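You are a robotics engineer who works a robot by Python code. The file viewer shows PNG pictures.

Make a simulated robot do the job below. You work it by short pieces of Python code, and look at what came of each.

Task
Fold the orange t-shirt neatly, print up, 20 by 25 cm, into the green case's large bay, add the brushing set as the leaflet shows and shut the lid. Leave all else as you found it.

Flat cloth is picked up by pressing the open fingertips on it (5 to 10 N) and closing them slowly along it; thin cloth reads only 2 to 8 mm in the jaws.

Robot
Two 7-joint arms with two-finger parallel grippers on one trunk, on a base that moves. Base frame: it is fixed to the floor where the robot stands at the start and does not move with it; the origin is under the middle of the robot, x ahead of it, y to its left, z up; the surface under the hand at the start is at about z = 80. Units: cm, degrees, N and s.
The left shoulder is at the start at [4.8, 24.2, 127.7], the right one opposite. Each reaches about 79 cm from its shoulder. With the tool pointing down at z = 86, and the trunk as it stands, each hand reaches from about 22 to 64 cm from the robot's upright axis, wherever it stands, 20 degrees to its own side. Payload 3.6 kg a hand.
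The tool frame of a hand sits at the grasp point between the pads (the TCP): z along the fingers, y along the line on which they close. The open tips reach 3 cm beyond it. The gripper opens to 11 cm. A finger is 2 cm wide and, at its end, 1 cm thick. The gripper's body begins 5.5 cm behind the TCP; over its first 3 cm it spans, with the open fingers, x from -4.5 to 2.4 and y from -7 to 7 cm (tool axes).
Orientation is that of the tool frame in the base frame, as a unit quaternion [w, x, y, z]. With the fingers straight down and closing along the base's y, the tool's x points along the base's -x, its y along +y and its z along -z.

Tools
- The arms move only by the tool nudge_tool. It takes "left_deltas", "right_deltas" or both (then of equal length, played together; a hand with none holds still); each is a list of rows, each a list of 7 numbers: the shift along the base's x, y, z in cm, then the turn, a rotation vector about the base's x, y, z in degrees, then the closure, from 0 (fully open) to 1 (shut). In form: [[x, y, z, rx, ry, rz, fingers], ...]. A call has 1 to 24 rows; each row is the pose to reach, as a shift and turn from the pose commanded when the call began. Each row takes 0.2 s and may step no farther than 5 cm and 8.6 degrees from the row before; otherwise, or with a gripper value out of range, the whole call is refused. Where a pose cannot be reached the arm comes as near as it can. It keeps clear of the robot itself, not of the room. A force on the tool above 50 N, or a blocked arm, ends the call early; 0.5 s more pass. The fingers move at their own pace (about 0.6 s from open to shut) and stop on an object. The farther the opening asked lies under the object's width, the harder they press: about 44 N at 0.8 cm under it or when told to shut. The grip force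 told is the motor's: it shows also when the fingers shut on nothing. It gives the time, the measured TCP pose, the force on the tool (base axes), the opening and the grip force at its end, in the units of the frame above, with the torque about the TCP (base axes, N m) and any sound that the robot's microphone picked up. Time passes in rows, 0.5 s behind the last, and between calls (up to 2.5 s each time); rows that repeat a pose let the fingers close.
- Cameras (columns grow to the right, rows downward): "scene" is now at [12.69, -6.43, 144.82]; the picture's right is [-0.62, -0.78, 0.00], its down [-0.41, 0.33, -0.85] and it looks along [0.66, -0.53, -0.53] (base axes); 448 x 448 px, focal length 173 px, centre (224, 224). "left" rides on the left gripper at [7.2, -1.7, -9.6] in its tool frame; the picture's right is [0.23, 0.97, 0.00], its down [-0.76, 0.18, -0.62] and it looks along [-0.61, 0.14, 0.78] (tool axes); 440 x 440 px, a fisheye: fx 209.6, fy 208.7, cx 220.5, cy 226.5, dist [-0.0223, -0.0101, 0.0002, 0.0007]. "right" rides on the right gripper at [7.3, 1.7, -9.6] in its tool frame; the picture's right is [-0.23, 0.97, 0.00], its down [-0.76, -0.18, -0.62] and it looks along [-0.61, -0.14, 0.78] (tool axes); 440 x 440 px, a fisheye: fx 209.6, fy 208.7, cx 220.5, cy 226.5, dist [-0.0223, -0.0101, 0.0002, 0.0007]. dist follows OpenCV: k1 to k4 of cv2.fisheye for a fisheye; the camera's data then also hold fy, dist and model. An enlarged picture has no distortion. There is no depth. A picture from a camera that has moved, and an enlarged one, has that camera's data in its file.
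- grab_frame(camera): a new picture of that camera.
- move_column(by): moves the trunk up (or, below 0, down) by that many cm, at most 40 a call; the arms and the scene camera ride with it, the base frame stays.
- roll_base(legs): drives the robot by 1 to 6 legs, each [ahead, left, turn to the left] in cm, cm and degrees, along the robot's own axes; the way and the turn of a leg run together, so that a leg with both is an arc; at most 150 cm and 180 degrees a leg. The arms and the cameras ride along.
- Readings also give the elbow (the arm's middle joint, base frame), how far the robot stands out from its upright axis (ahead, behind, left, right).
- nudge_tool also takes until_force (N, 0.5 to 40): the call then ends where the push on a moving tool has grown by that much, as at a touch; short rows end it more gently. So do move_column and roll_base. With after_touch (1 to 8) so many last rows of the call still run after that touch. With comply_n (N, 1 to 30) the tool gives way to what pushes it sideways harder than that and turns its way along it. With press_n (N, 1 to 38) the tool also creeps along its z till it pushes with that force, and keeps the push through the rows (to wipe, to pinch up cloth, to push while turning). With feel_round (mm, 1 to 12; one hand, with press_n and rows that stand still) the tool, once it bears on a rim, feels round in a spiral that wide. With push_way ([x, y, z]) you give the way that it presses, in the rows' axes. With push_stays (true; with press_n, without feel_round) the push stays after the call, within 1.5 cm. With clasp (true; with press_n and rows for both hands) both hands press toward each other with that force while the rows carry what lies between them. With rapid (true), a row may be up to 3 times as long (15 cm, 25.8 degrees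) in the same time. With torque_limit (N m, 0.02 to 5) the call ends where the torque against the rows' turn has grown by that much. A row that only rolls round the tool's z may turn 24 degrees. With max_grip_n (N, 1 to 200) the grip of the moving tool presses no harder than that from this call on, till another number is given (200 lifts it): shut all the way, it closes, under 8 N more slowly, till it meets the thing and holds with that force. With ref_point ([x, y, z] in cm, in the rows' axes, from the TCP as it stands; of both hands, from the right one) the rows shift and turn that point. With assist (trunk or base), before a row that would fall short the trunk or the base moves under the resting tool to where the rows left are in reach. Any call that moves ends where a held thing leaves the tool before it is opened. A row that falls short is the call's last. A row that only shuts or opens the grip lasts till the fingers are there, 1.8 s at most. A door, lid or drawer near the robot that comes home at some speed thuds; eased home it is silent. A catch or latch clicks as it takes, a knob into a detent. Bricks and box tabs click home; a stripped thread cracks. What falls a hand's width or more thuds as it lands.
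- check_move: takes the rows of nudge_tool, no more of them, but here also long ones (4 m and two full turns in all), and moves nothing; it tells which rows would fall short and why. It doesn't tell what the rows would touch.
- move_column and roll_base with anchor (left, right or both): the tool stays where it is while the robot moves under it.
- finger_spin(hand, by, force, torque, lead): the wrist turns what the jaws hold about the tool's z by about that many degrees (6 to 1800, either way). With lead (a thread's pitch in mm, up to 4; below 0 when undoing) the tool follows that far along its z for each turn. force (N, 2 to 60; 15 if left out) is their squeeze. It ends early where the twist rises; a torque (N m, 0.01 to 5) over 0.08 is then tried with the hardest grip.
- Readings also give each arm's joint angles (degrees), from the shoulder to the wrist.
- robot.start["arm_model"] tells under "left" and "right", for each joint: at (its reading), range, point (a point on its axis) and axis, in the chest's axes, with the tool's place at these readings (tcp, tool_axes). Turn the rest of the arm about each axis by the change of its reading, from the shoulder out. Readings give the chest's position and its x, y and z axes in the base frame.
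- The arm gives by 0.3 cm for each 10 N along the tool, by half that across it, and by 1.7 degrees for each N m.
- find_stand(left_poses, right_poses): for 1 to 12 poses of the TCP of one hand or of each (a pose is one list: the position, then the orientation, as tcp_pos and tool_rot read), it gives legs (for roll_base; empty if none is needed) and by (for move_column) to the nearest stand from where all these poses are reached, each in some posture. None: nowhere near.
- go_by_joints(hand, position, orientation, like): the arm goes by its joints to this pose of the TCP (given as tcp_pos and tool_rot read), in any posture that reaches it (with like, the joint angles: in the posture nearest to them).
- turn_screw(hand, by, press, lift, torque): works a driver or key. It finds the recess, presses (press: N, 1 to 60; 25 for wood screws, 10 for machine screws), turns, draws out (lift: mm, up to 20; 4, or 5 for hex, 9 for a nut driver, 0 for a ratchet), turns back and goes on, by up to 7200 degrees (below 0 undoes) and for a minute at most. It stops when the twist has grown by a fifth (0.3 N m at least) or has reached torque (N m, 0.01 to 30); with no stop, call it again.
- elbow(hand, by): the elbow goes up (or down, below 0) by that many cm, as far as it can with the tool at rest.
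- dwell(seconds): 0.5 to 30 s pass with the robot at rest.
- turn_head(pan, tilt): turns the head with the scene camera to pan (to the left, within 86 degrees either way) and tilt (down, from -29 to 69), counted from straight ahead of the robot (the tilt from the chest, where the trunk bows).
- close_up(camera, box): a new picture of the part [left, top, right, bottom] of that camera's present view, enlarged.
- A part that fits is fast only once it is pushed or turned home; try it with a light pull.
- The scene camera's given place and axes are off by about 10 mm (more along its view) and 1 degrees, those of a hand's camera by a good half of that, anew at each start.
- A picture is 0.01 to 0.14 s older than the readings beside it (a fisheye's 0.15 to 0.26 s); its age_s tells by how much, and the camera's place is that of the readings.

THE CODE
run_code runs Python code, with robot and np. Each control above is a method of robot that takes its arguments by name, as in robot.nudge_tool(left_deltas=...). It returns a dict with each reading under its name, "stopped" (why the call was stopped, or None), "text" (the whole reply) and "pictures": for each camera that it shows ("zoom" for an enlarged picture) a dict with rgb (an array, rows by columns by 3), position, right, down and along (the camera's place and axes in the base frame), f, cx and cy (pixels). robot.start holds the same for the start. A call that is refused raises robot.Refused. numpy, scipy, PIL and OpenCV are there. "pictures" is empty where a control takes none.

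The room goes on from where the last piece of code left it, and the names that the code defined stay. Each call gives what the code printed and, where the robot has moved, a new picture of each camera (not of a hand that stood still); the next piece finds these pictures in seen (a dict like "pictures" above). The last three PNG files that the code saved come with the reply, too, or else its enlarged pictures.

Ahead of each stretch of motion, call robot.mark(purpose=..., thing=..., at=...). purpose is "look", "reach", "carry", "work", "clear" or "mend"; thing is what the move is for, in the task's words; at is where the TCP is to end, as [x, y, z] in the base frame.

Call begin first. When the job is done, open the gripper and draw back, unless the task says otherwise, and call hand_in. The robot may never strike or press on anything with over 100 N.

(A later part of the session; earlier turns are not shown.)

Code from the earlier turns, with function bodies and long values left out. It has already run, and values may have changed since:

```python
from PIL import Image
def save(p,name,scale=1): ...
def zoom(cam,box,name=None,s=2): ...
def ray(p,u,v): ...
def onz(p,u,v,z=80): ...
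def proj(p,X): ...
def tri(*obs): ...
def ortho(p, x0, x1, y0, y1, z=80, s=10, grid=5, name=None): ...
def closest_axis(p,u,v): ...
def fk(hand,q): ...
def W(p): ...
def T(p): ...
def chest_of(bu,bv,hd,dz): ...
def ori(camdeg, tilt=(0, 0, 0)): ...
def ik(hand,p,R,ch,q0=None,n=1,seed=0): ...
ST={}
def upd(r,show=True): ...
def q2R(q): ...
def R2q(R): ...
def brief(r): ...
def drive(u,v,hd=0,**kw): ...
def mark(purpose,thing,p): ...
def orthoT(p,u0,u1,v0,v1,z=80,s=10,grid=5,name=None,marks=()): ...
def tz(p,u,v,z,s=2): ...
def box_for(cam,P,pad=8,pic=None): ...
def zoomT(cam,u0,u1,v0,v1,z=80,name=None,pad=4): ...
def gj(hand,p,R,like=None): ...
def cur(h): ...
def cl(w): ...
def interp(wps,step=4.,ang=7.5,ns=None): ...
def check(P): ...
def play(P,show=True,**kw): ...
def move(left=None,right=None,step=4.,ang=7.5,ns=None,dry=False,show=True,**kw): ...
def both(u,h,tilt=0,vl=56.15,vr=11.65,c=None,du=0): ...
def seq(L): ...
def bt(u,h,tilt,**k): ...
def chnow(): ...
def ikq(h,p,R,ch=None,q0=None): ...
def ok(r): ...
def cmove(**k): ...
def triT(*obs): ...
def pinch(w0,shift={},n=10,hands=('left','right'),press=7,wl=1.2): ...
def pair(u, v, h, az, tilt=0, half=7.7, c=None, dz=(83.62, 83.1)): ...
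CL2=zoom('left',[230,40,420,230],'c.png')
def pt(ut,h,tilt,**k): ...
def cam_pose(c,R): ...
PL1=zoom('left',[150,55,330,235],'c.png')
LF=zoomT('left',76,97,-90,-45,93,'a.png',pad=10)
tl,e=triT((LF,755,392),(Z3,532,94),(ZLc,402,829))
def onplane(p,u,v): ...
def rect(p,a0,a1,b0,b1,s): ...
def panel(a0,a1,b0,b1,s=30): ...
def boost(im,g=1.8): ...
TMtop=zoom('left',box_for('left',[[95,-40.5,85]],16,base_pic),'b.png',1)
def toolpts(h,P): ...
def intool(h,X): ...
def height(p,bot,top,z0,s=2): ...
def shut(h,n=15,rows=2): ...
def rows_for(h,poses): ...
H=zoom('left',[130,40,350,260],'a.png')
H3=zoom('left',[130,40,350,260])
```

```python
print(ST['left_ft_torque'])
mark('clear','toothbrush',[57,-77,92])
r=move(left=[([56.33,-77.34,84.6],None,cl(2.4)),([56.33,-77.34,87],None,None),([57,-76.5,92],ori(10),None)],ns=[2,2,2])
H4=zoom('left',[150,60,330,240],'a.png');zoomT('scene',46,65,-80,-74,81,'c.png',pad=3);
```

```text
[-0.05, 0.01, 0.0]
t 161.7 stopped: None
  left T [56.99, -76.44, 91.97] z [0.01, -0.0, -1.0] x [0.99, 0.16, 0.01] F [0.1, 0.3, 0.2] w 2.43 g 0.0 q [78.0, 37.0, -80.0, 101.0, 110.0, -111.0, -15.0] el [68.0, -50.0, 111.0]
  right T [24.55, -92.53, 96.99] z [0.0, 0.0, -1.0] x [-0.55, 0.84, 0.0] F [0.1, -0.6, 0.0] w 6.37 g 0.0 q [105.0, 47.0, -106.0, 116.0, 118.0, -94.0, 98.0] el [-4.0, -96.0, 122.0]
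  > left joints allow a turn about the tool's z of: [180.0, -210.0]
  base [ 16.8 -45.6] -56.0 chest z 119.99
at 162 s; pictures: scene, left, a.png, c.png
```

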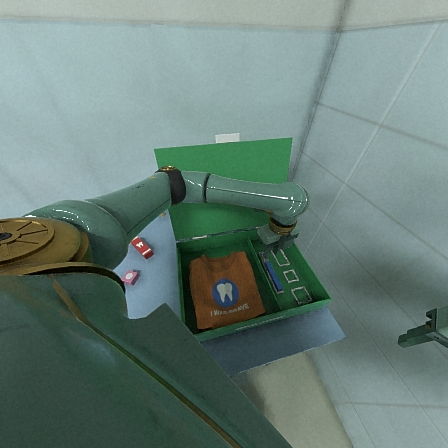

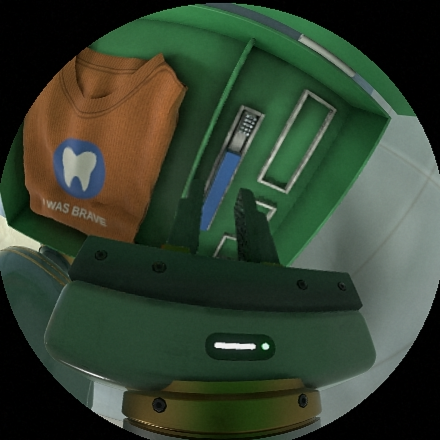

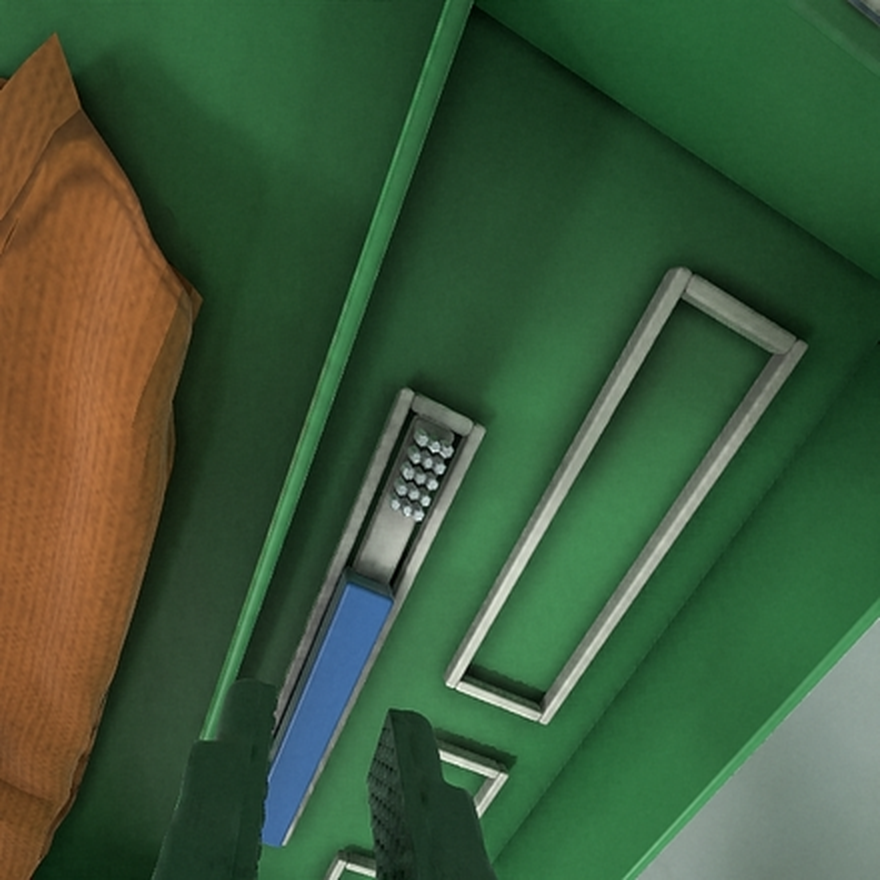

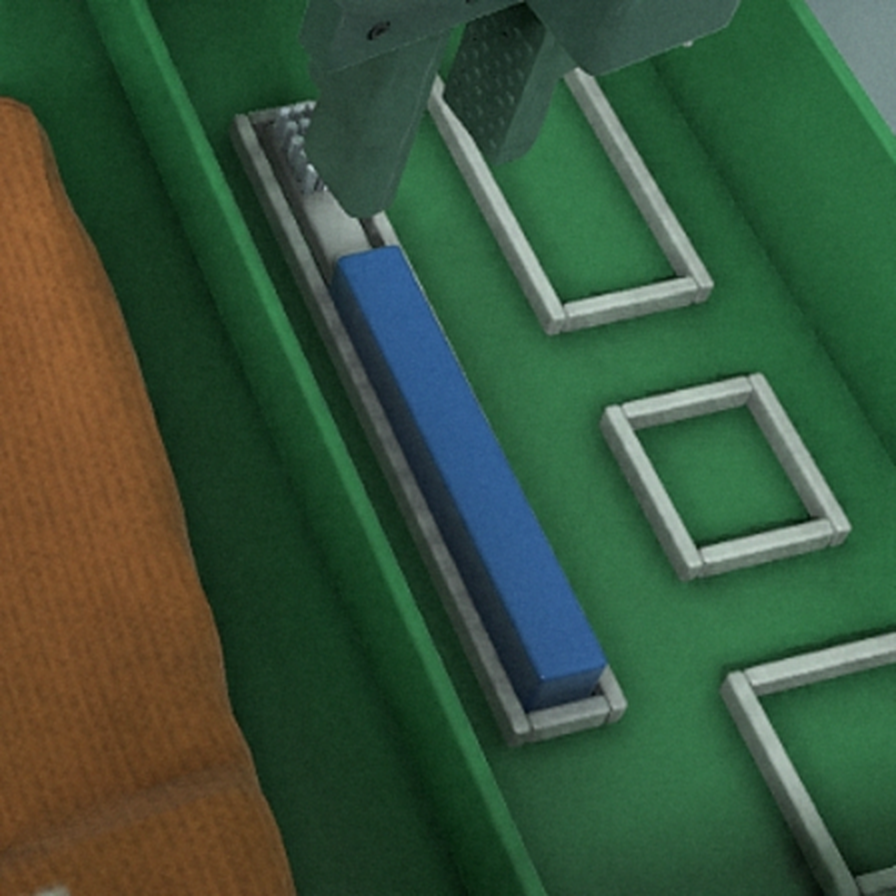

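```python
print('paste cradle far-left',triT((H4,685,268),(H,423,329)),'far-right',triT((H4,807,344),(H,515,364)),'near-left',triT((H4,446,686),(H,301,606)),'near-right',triT((H4,547,723),(H,361,619)))
for z in(81.0,81.5):
    P=np.array([tz(H4,*uv,z) for uv in[(683,267),(807,343),(446,686),(547,723)]]);print(z,P,P.mean(0))
SC2=zoomT('scene',42,70,-87,-72,81,None,pad=6)
H5=zoom('left',[200,170,300,270],'a.png')
Image.fromarray(np.hstack([orthoT(p,40,72,-88,-72,81.3,28,grid=2) for p in(H4,H5,SC2)])).save('b.png')
```

```text
paste cradle far-left (array([ 68.35, -81.92,  78.85]), [0.02, 0.02]) far-right (array([ 68.07, -85.48,  80.15]), [0.05, 0.05]) near-left (array([ 55.85, -81.62,  79.76]), [0.01, 0.01]) near-right (array([ 56.13, -85.48,  80.27]), [0.07, 0.07])
81.0 [[ 67.91 -81.09  81.  ]
 [ 67.96 -84.96  81.  ]
 [ 56.31 -81.17  81.  ]
 [ 56.43 -85.13  81.  ]] [ 62.15 -83.09  81.  ]
81.5 [[ 67.81 -80.9   81.5 ]
 [ 67.86 -84.68  81.5 ]
 [ 56.5  -80.98  81.5 ]
 [ 56.61 -84.85  81.5 ]] [ 62.2  -82.85  81.5 ]
at 162 s; pictures: a.png, b.png
```

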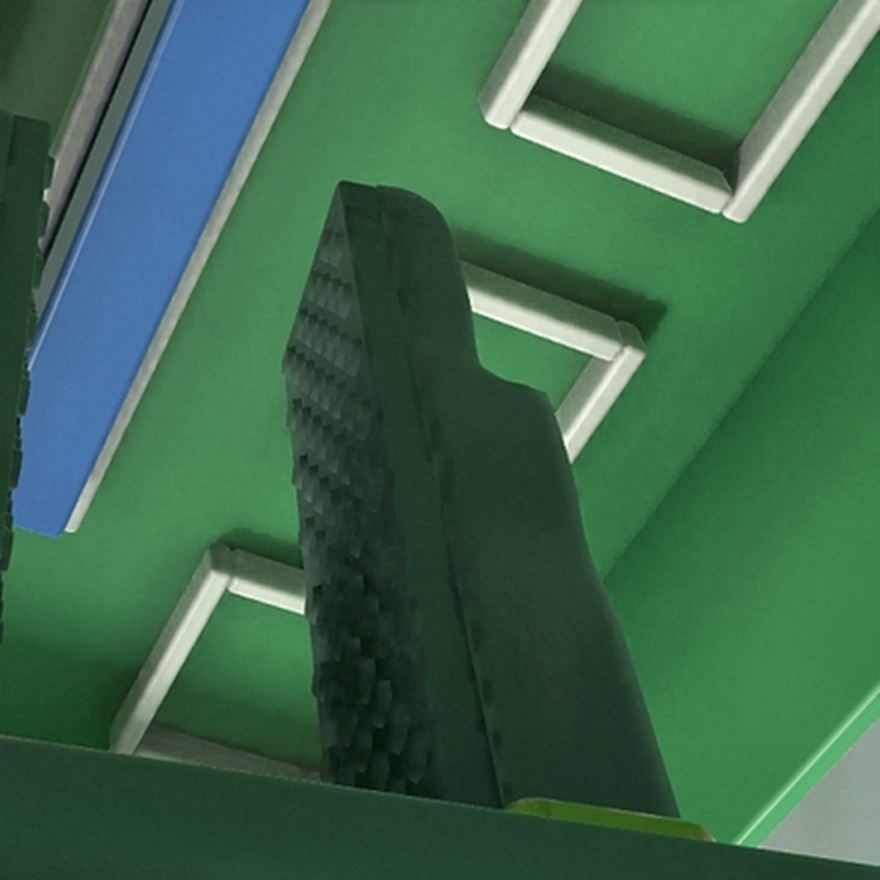

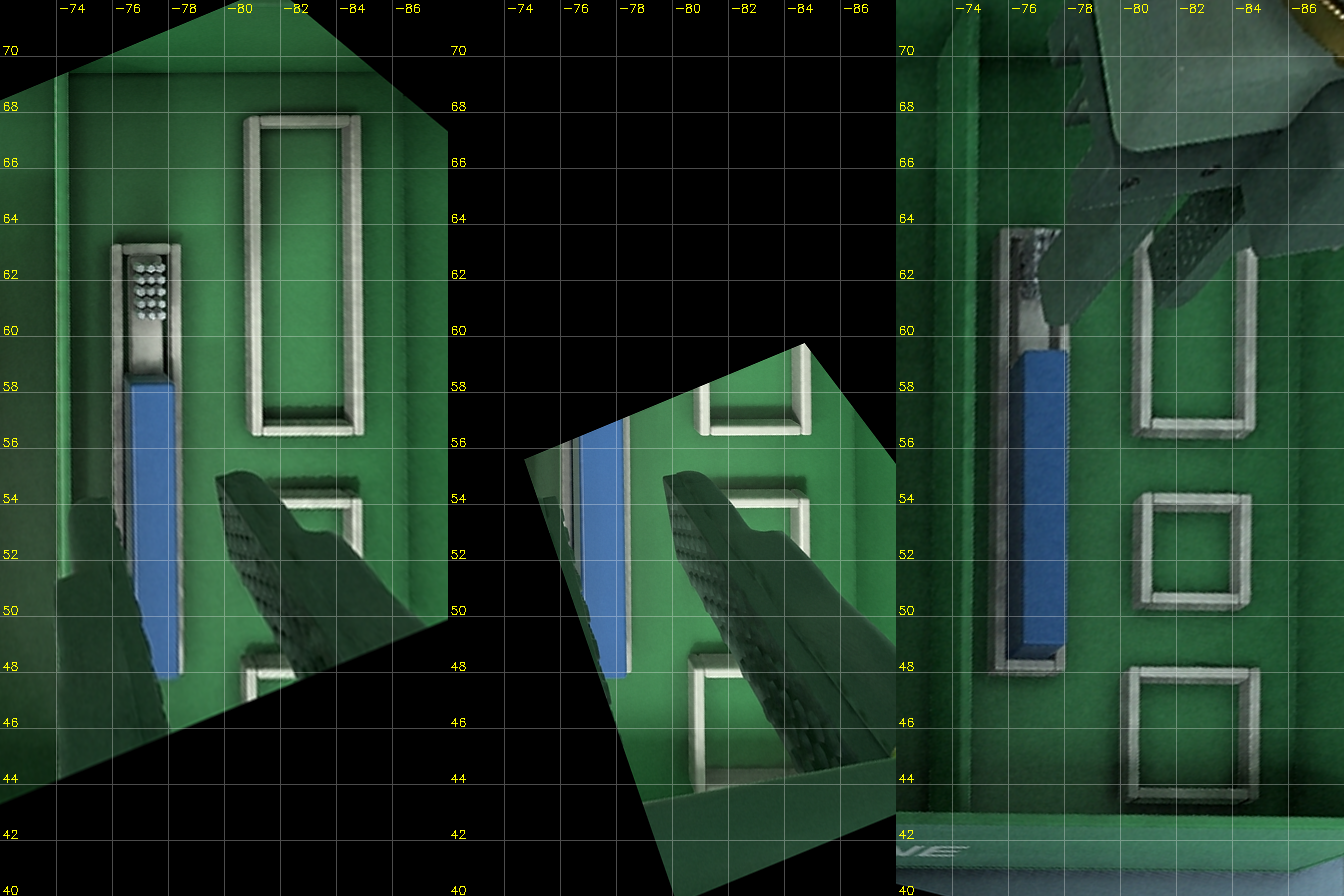

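```python
for z in(82,82.5):
    P=np.array([tz(PL1,*uv,z) for uv in[(528,691),(488,733),(329,611),(374,553)]]);d=(P[0]+P[1]-P[2]-P[3])/2
    print(z,P,P.mean(0),np.linalg.norm(d),np.degrees(np.arctan2(d[1],d[0])))
AZ=35.;pc0=np.array([76.4,-33.2]);ax=np.array([np.cos(np.radians(AZ)),np.sin(np.radians(AZ))]);g=pc0-1.5*ax
mark('reach','toothpaste box',[g[0],g[1],84])
r=cmove(left=[([59,-68,96],ori(15),cl(3.5)),([64,-46,96],ori(28),cl(5)),([72,-35,94],ori(AZ),cl(5)),([g[0],g[1],90],ori(AZ),None)],step=4.5)
PP=zoom('left',[130,60,330,260],'a.png')
orthoT(PP,66,86,-44,-24,82.2,40,grid=2,name='b.png');
```

```text
82 [[ 80.05 -28.93  82.  ]
 [ 81.87 -31.31  82.  ]
 [ 72.89 -37.64  82.  ]
 [ 71.02 -34.86  82.  ]] [ 76.46 -33.19  82.  ] 10.893917013082417 34.248145754606576
82.5 [[ 79.78 -29.01  82.5 ]
 [ 81.57 -31.37  82.5 ]
 [ 72.74 -37.59  82.5 ]
 [ 70.89 -34.86  82.5 ]] [ 76.25 -33.21  82.5 ] 10.721653935709197 34.24814575460656
CHECK 15 rows: every row is in reach
t 165.7 stopped: None
  left T [75.17, -34.13, 89.96] z [-0.0, 0.0, -1.0] x [0.82, 0.57, -0.0] F [0.0, 0.3, 0.1] w 5.04 g 0.0 q [75.0, 114.0, -97.0, 117.0, 105.0, -72.0, -64.0] el [60.0, -14.0, 123.0]
  right T [24.56, -92.5, 97.0] z [0.0, 0.0, -1.0] x [-0.55, 0.84, 0.0] F [0.3, -0.5, 0.2] w 6.37 g 0.2 q [105.0, 47.0, -106.0, 116.0, 118.0, -94.0, 98.0] el [-4.0, -96.0, 122.0]
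  > left joints allow a turn about the tool's z of: [110.0, -240.0]
  base [ 16.8 -45.5] -56.0 chest z 119.86
at 166 s; pictures: scene, left, a.png, b.png
```

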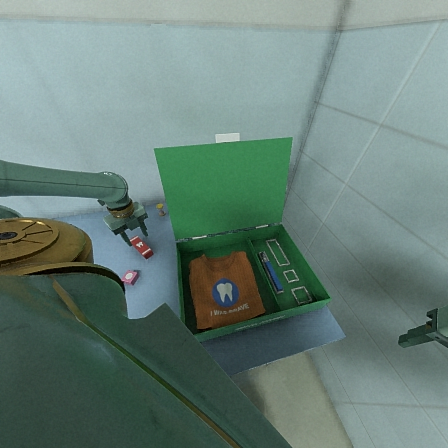

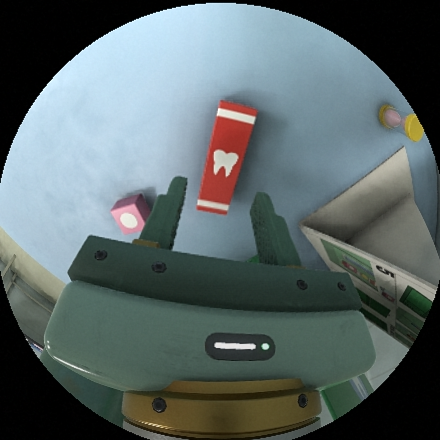

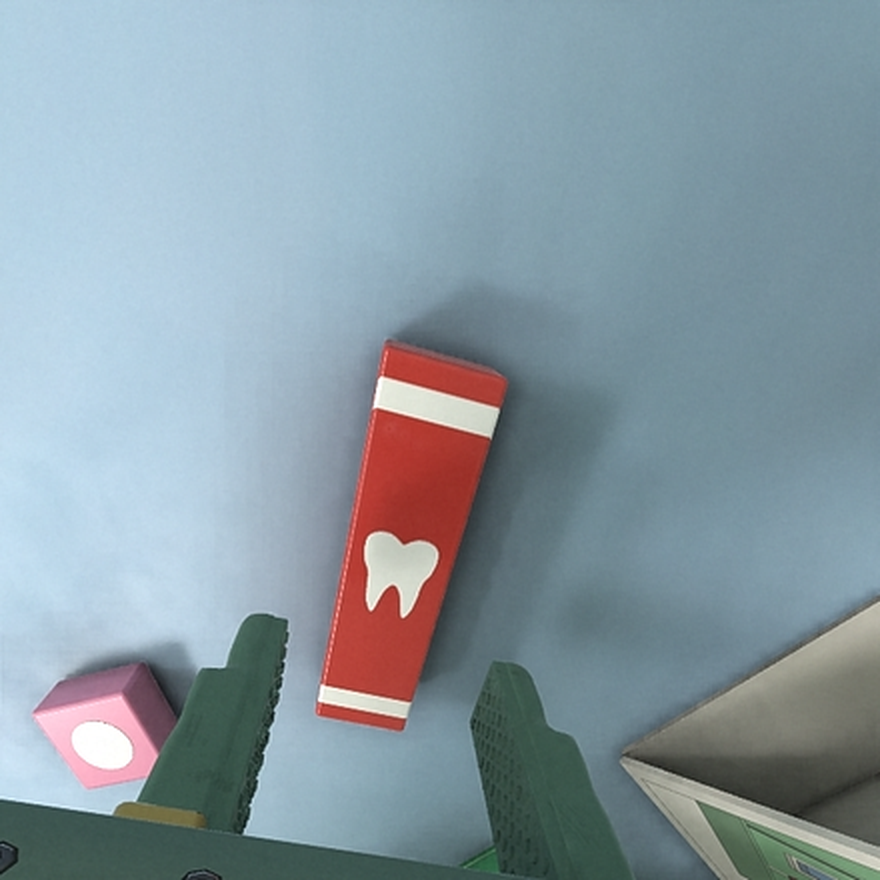

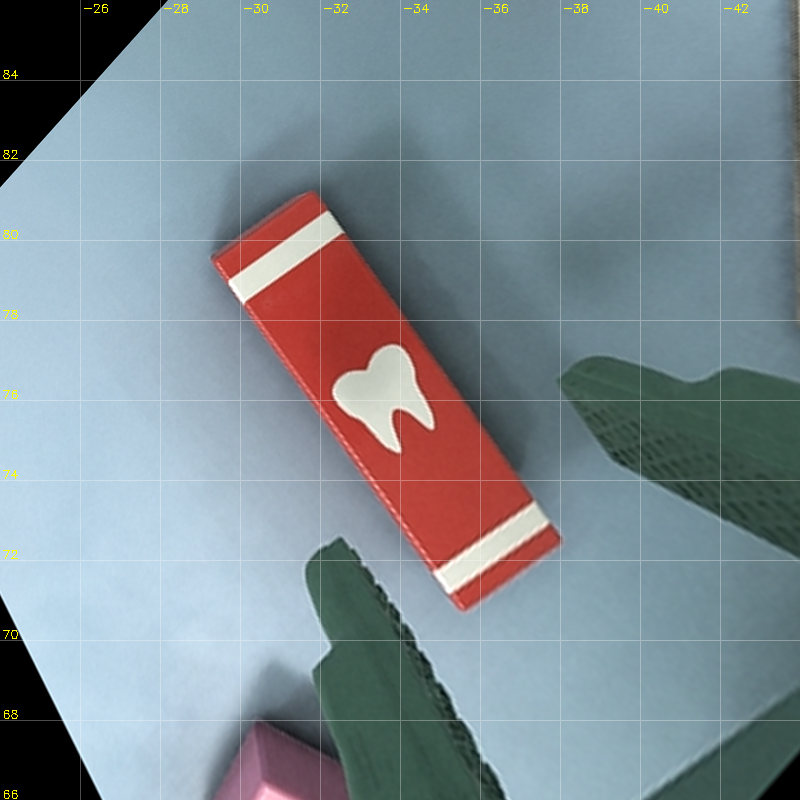

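```python
P=np.array([tz(PP,*uv,82.2) for uv in[(386,344),(509,380),(404,731),(316,715)]]);c0=P.mean(0);d=(P[0]+P[1]-P[2]-P[3])/2;AZ=float(np.degrees(np.arctan2(d[1],d[0])));print(c0,AZ,np.linalg.norm(d))
g=c0[:2]-1.5*d[:2]/np.linalg.norm(d[:2])
r=move(left=[([g[0],g[1],86],ori(AZ),cl(4.4)),([g[0],g[1],84.15],None,None)],ns=[2,2])
shut('left',8.5)
GP=zoom('left',[130,60,330,260],'a.png')
print([triT((GP,*a),(PP,*b)) for a,b in []])
```

```text
[ 75.99 -33.71  82.2 ] 35.46127468525698 10.77552491227379
t 167.0 stopped: None
  left T [74.7, -34.5, 84.11] z [0.0, -0.0, -1.0] x [0.81, 0.58, 0.0] F [0.1, -0.1, 0.2] w 4.43 g 0.1 q [76.0, 107.0, -108.0, 113.0, 95.0, -60.0, -63.0] el [63.0, -15.0, 121.0]
  right T [24.56, -92.5, 97.01] z [0.0, 0.0, -1.0] x [-0.55, 0.84, 0.0] F [0.2, -0.6, 0.0] w 6.37 g 0.0 q [105.0, 47.0, -106.0, 116.0, 118.0, -94.0, 98.0] el [-4.0, -96.0, 122.0]
  > left joints allow a turn about the tool's z of: [110.0, -230.0]
  base [ 16.8 -45.5] -56.0 chest z 120.0
t 168.3 stopped: None
  left T [74.71, -34.59, 84.17] z [0.0, -0.0, -1.0] x [0.81, 0.58, -0.0] F [-0.2, 0.4, 1.2] w 3.14 g 9.5 q [76.0, 107.0, -108.0, 113.0, 96.0, -61.0, -63.0] el [63.0, -16.0, 121.0]
  right T [24.55, -92.5, 97.01] z [0.0, 0.0, -1.0] x [-0.55, 0.84, 0.0] F [0.3, -0.7, -0.1] w 6.37 g 0.1 q [105.0, 47.0, -106.0, 116.0, 118.0, -94.0, 98.0] el [-4.0, -96.0, 122.0]
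  > left_mean force: [0.04, 0.24, 0.47]
  > right_mean force: [0.27, -0.68, 0.03]
  > left joints allow a turn about the tool's z of: [110.0, -230.0]
  base [ 16.8 -45.5] -56.0 chest z 120.0
[]
at 168 s; pictures: scene, left, a.png
```

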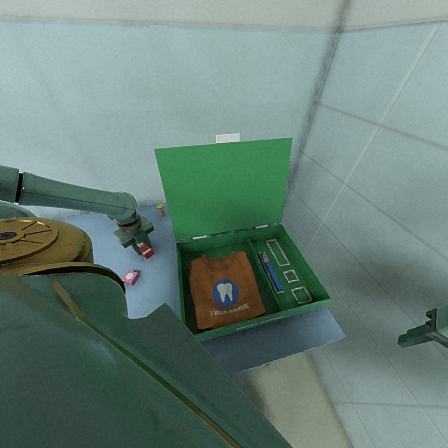

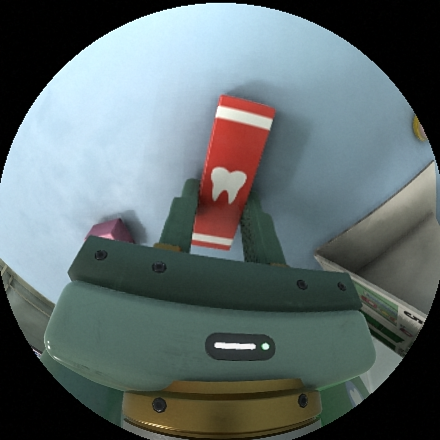

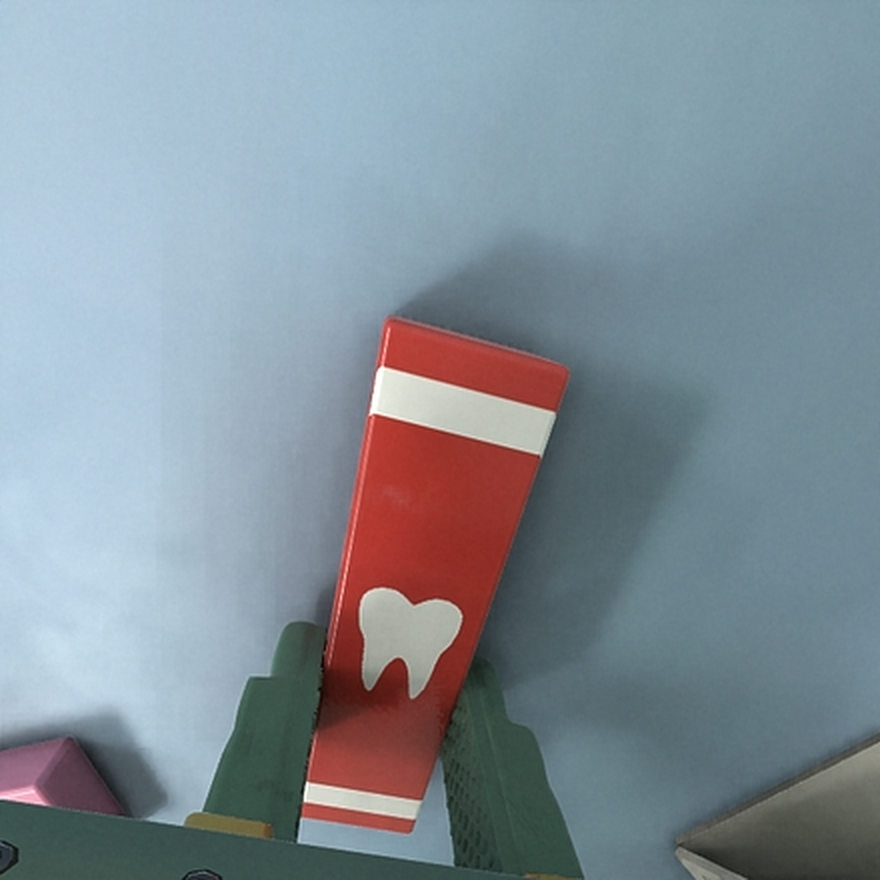

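```python
for z in (82.1,82.3): print([intool('left',tz(GP,*uv,z)) for uv in[(388,318),(571,371),(412,833)]])
mark('carry','toothpaste box to its cradle',[60.6,-83.2,84.8])
r=cmove(left=[([74.3,-34.8,88],None,None),([70,-36,93.5],ori(28),None),([62,-44,95],ori(15),None),([59.5,-62,95],ori(5),None),([60.3,-80,94],ori(0.3),None),([60.6,-83.1,91],None,None),([60.6,-83.2,86.6],None,None)],step=4.5)
HP=zoom('left',[150,60,330,240],'a.png')
orthoT(HP,52,72,-90,-74,80.8,40,grid=2,name='b.png');zoomT('scene',54,69,-86,-80,82,'c.png',pad=5);
```

```text
[array([ 7.02, -1.56,  2.06]), array([7.02, 1.48, 2.07]), array([-3.76,  1.67,  2.08])]
[array([ 7.02, -1.56,  1.86]), array([7.03, 1.43, 1.87]), array([-3.57,  1.62,  1.88])]
CHECK 18 rows: left hand would fall short: row 6, 7 (row 6: joint 4 at its end (1 is at the shoulder); short by 2.6 cm and 3.0 degrees; another posture of the arm reaches the last pose; with assist the robot looks for a place from which the rows are in reach)
Traceback (most recent call last):
  File "code79", line 3, in <module>
    r=cmove(left=[([74.3,-34.8,88],None,None),([70,-36,93.5],ori(28),None),([62,-44,95],ori(15),None),([59.5,-62,95],ori(5),None),([60.3,-80,94],ori(0.3),None),([60.6,-83.1,91],None,None),([60.6,-83.2,86.6],None,None)],step=4.5)
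  File "code21", line 5, in cmove
    if not ok(move(dry=True,**kk)): raise RuntimeError('would fall short')
                                    ^^^^^^^^^^^^^^^^^^^^^^^^^^^^^^^^^^^^^^
RuntimeError: would fall short
at 168 s; pictures: scene
```

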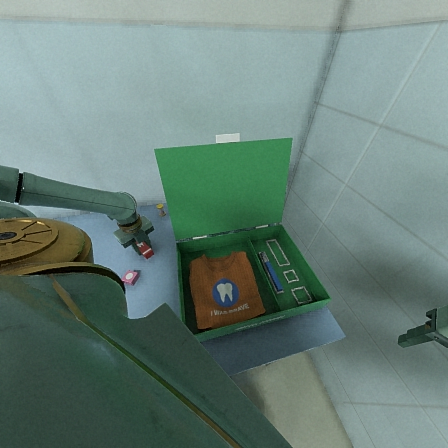

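```python
r=cmove(left=[([74.3,-34.8,88],None,None),([70.5,-36.5,93],ori(38),None),([64.8,-45,94],ori(40),None),([61,-56,94.5],ori(28),None),([60,-68,94.5],ori(12),None),([60.3,-80,94],ori(1),None),([60.5,-83.1,91],ori(0.3),None),([60.5,-83.2,86.6],None,None)],step=4.5)
HP=zoom('left',[150,60,330,240],'a.png')
orthoT(HP,52,72,-90,-74,80.8,40,grid=2,name='b.png');zoomT('scene',54,69,-86,-80,82,'c.png',pad=5);
```

```text
CHECK 17 rows: every row is in reach
t 172.7 stopped: None
  left T [60.5, -83.1, 86.61] z [-0.0, -0.0, -1.0] x [1.0, 0.01, -0.0] F [0.2, 0.3, -0.3] w 3.14 g 8.2 q [74.0, 25.0, -78.0, 74.0, 102.0, -104.0, -43.0] el [65.0, -55.0, 109.0]
  right T [24.55, -92.53, 96.99] z [0.0, 0.0, -1.0] x [-0.55, 0.84, 0.0] F [0.3, -0.6, 0.0] w 6.37 g 0.1 q [105.0, 47.0, -106.0, 116.0, 118.0, -94.0, 97.0] el [-4.0, -96.0, 122.0]
  > left joints allow a turn about the tool's z of: [130.0, -220.0]
  base [ 16.8 -45.6] -56.0 chest z 120.0
at 173 s; pictures: scene, left, a.png, b.png, c.png
```

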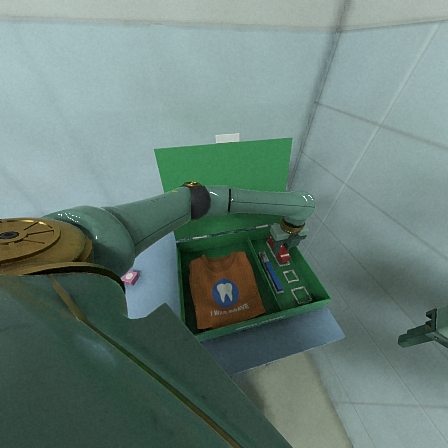

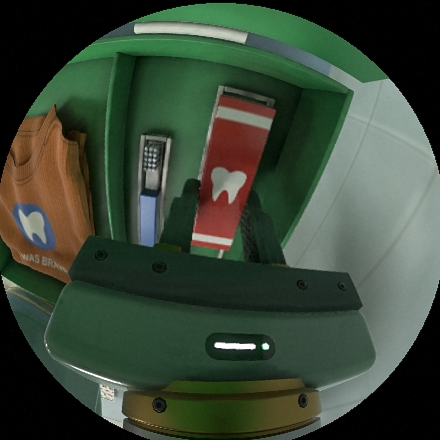

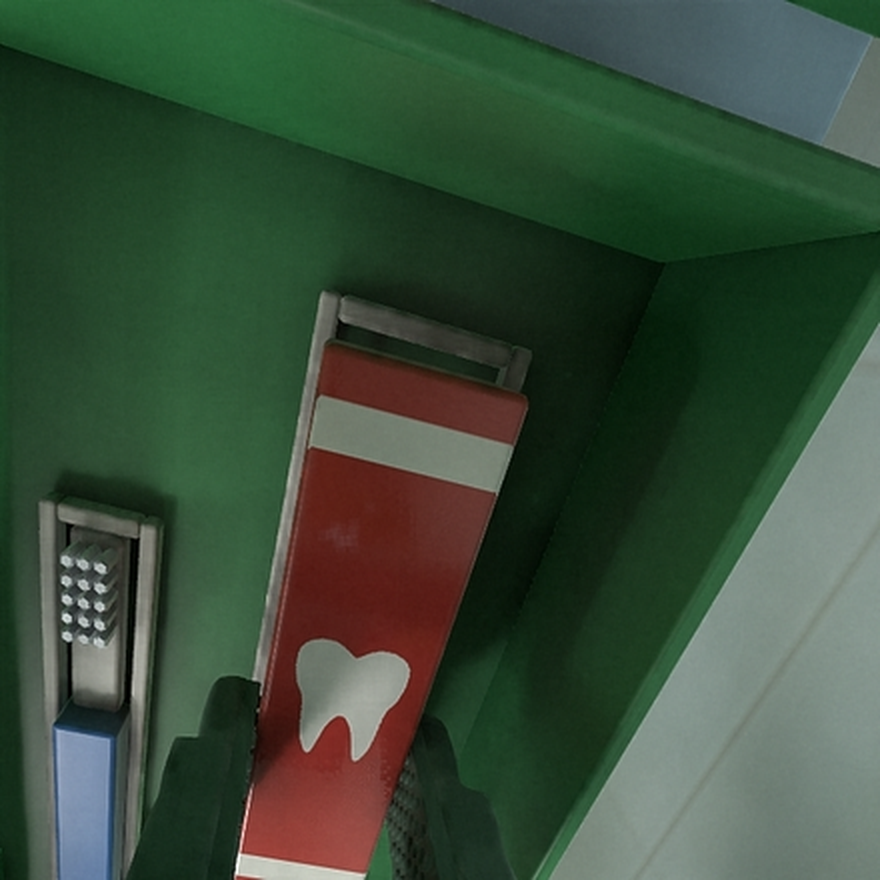

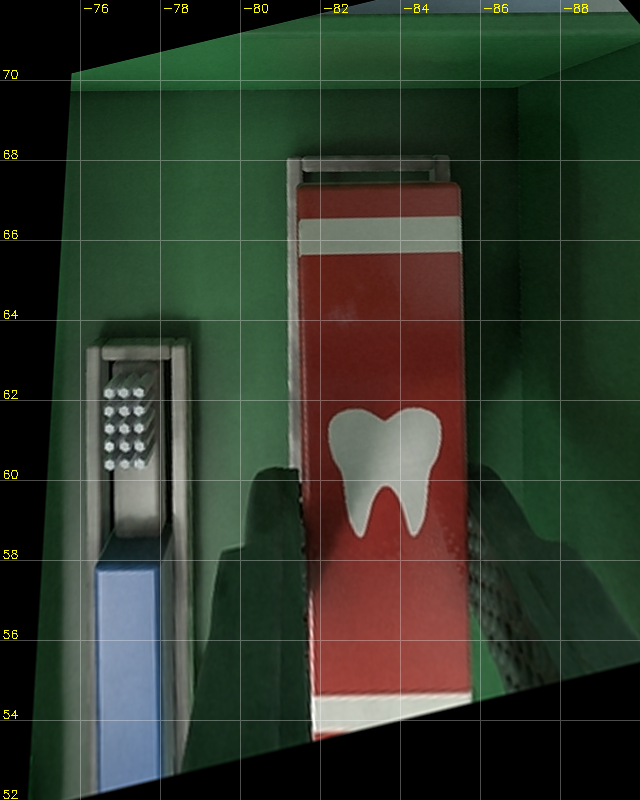

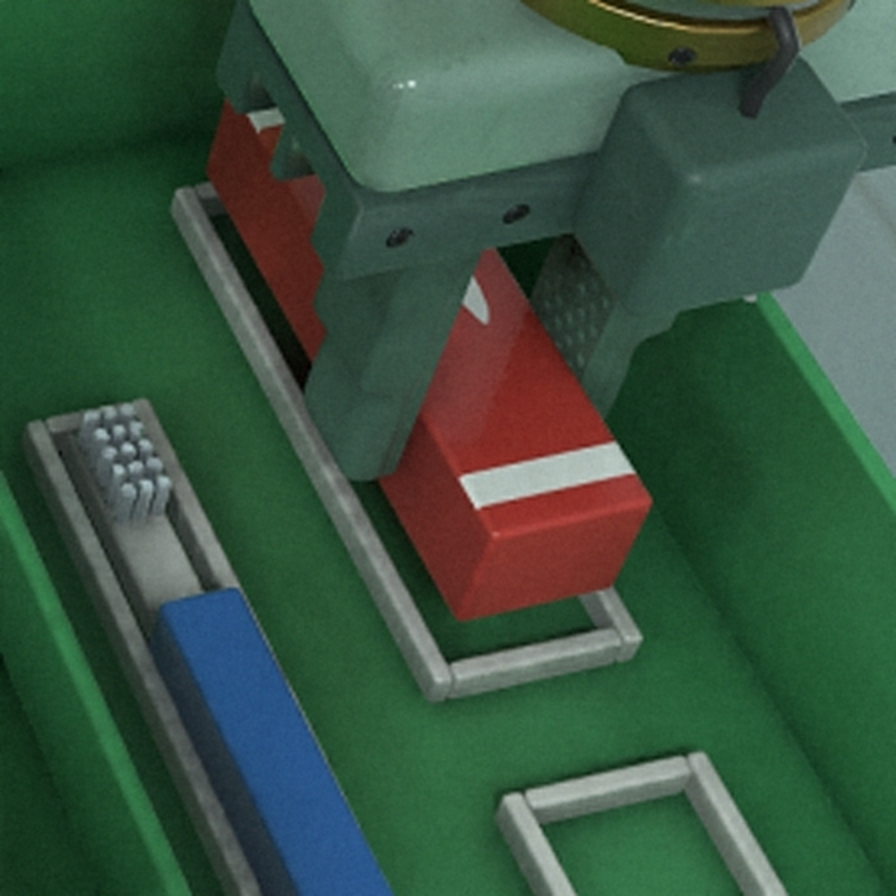

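```python
r=move(left=[([60.5,-83.2,85.8],ori(-0.3),None),([60.5,-83.2,84.1],None,None)],ns=[1,5],until_force=3)
print(ST['left_ft_torque'])
HP=zoom('left',[170,60,310,200],'a.png');zoomT('scene',54,69,-86,-80,82,'c.png',pad=3);
```

```text
t 174.2 stopped: stopped in row 4 (left hand): the force on the tool changed by as much as was asked; the commanded pose now lies on the row's line, as far along as the tool got
  left T [60.61, -83.21, 85.4] z [-0.0, 0.0, -1.0] x [1.0, -0.0, -0.0] F [0.1, 0.1, -0.3] w 3.14 g 8.8 q [73.0, 24.0, -78.0, 72.0, 100.0, -103.0, -45.0] el [64.0, -55.0, 108.0]
  right T [24.54, -92.51, 97.01] z [0.0, 0.0, -1.0] x [-0.55, 0.84, 0.0] F [0.3, -0.4, 0.0] w 6.37 g 0.2 q [105.0, 47.0, -106.0, 116.0, 118.0, -94.0, 98.0] el [-4.0, -96.0, 122.0]
  > left joints allow a turn about the tool's z of: [120.0, -220.0]
  > stopped in row 4 (left hand): the force on the tool changed by as much as was asked; the commanded pose now lies on the row's line, as far along as the tool got
  base [ 16.8 -45.6] -56.0 chest z 120.0
[-0.01, 0.04, 0.02]
at 174 s; pictures: scene, left, a.png, c.png
```

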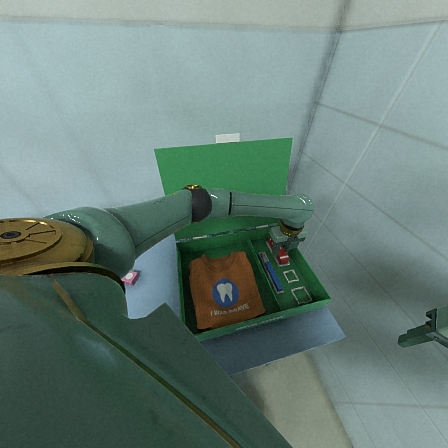

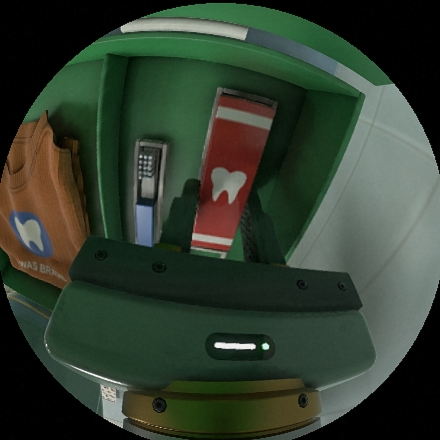

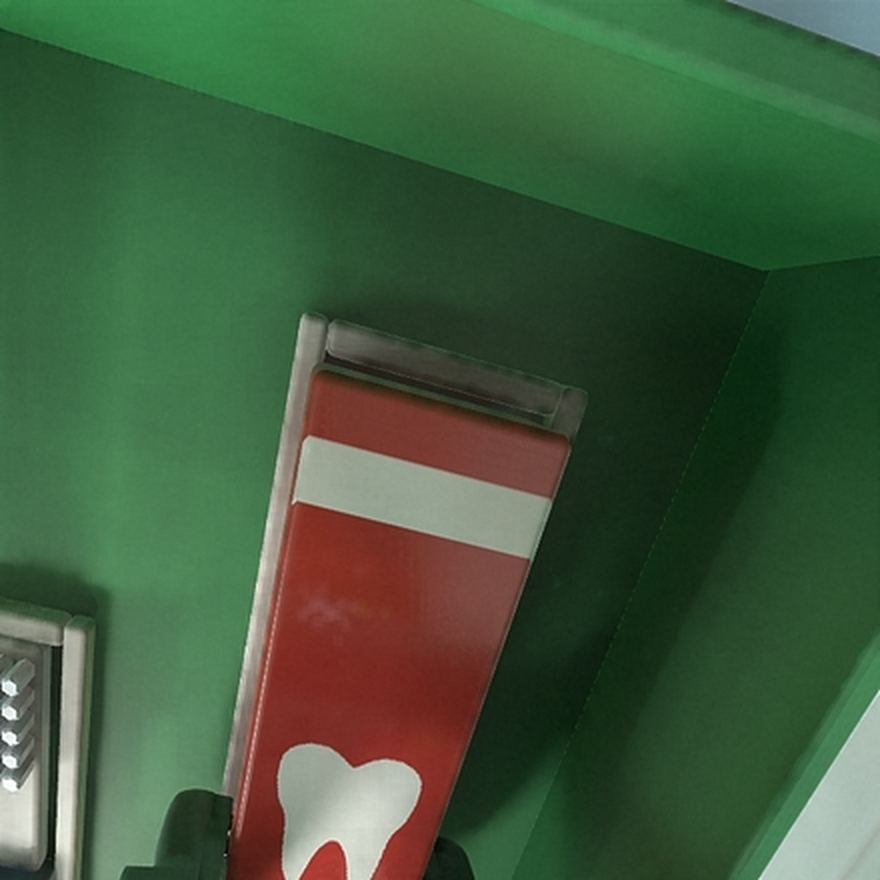

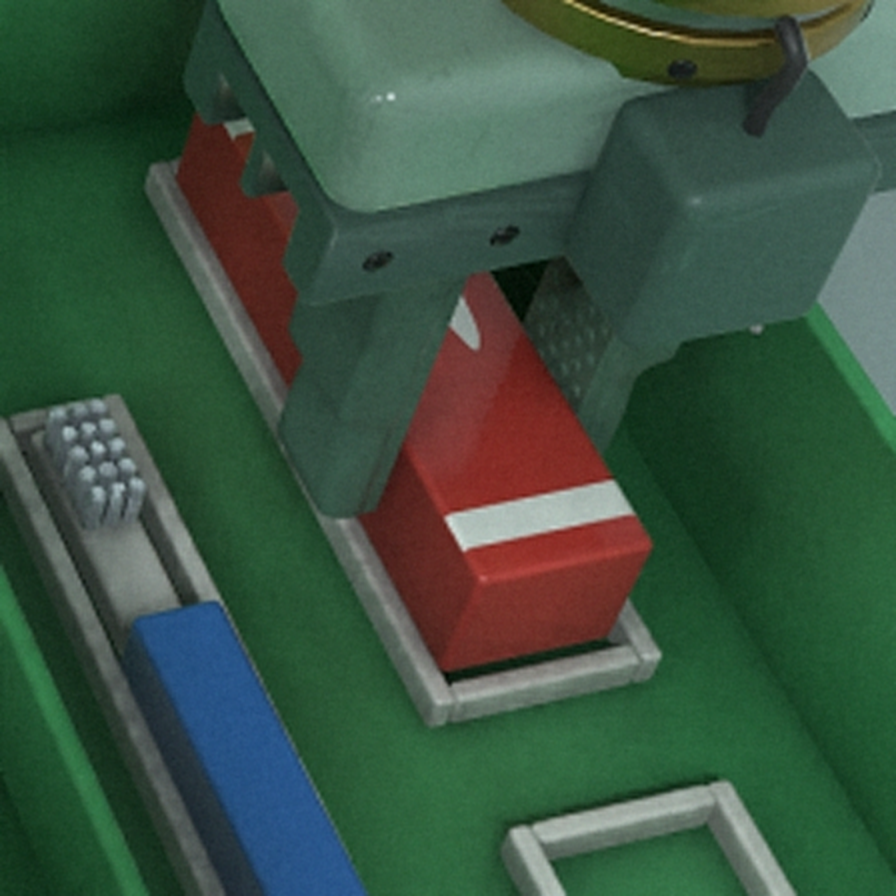

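```python
r=move(left=[([60.53,-83.23,84.1],ori(-0.2),None)],ns=[5],until_force=4.5)
print(ST['left_ft_torque'])
HP=zoom('left',[170,60,310,200],'a.png');zoomT('scene',54,69,-86,-80,82,'c.png',pad=3);
```

```text
t 175.8 stopped: stopped in row 5 (left hand): the force on the tool changed by as much as was asked; the commanded pose now lies on the row's line, as far along as the tool got
  left T [60.58, -83.3, 84.58] z [0.0, -0.0, -1.0] x [1.0, -0.0, 0.0] F [0.3, -1.2, -0.3] w 3.14 g 9.3 q [72.0, 24.0, -77.0, 72.0, 99.0, -102.0, -46.0] el [64.0, -55.0, 108.0]
  right T [24.55, -92.53, 96.99] z [0.0, 0.0, -1.0] x [-0.55, 0.84, 0.0] F [0.3, -0.5, 0.1] w 6.37 g 0.1 q [105.0, 47.0, -106.0, 116.0, 118.0, -94.0, 98.0] el [-4.0, -96.0, 122.0]
  > left joints allow a turn about the tool's z of: [120.0, -220.0]
  > stopped in row 5 (left hand): the force on the tool changed by as much as was asked; the commanded pose now lies on the row's line, as far along as the tool got
  base [ 16.8 -45.5] -56.0 chest z 120.0
[-0.08, -0.01, 0.01]
at 176 s; pictures: scene, left, a.png, c.png
```

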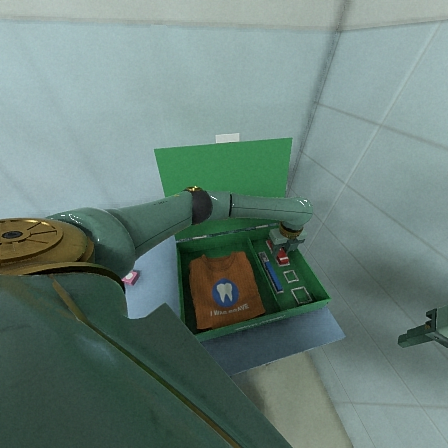

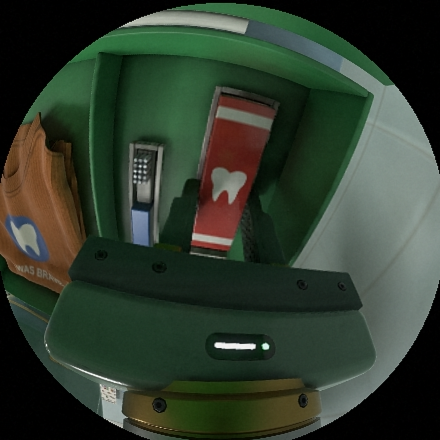

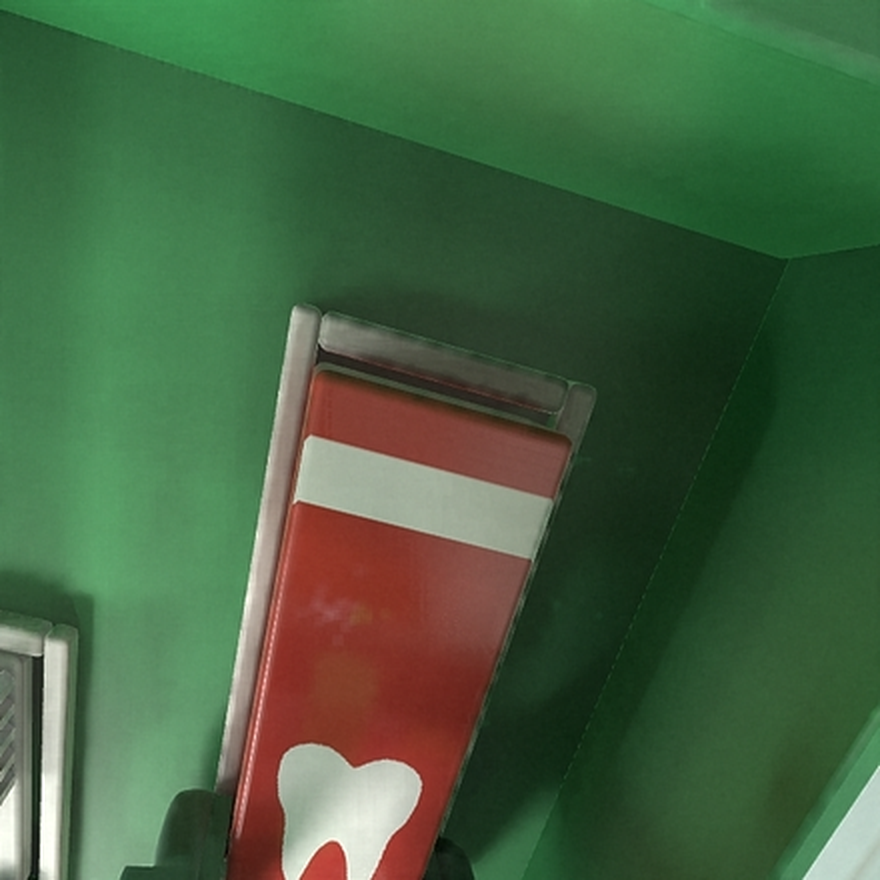

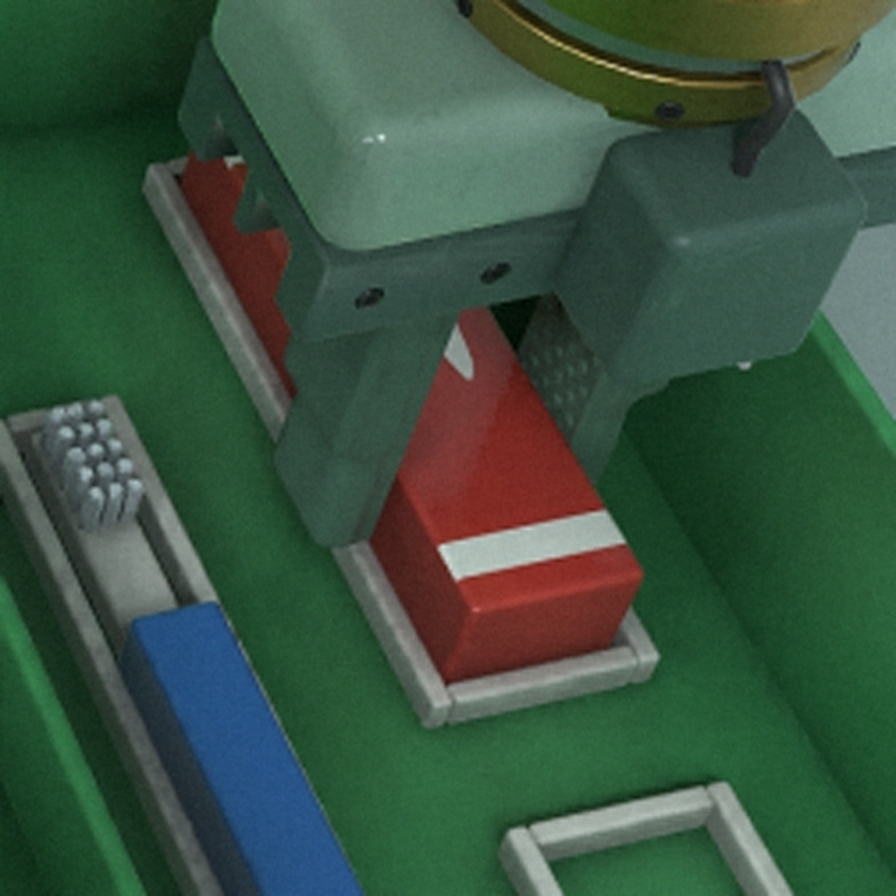

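```python
mark('clear','toothpaste box',[60,-82,93])
r=move(left=[([60.55,-83.25,84.6],None,cl(3.9)),([60.55,-83.2,88],None,None),([60,-82,93],ori(4),None)],ns=[2,2,2])
H6=zoom('left',[120,60,340,280],'a.png');zoomT('scene',44,69,-86,-75,82,'c.png',pad=3)
print('timer top',[tz(TMtop,208,346,z,1) for z in(84.5,85,85.5)],triT((TMtop,416,692),(CL2,428,704)))
print('wall foot',tz(LF,878,130,79.8),tz(LF,760,470,79.8),tz(TMtop,420,240,79.8,1))
print('leaflet edge',tz(LF,514,233,80),tz(LF,733,308,80),tl)
```

```text
t 178.3 stopped: None
  left T [59.84, -82.03, 93.03] z [0.0, -0.0, -1.0] x [1.0, 0.07, 0.0] F [0.3, -0.1, 0.2] w 3.93 g 0.1 q [81.0, 29.0, -78.0, 84.0, 111.0, -112.0, -30.0] el [67.0, -54.0, 112.0]
  right T [24.55, -92.53, 97.0] z [0.0, 0.0, -1.0] x [-0.55, 0.84, 0.0] F [0.4, -0.3, 0.0] w 6.37 g 0.1 q [105.0, 47.0, -106.0, 116.0, 118.0, -94.0, 98.0] el [-4.0, -96.0, 122.0]
  > left joints allow a turn about the tool's z of: [150.0, -230.0]
  base [ 16.8 -45.5] -56.0 chest z 120.0
timer top [array([ 95.77, -41.86,  84.5 ]), array([ 95.66, -41.86,  85.  ]), array([ 95.54, -41.87,  85.5 ])] (array([ 96.08, -41.24,  83.36]), [0.61, 0.61])
wall foot [104.77 -36.11  79.8 ] [105.3 -59.5  79.8] [104.4  -37.47  79.8 ]
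leaflet edge [ 77.97 -47.37  80.  ] [ 96.83 -46.95  80.  ] [ 93.51 -46.15 105.44]
at 178 s; pictures: scene, left, a.png, c.png
```

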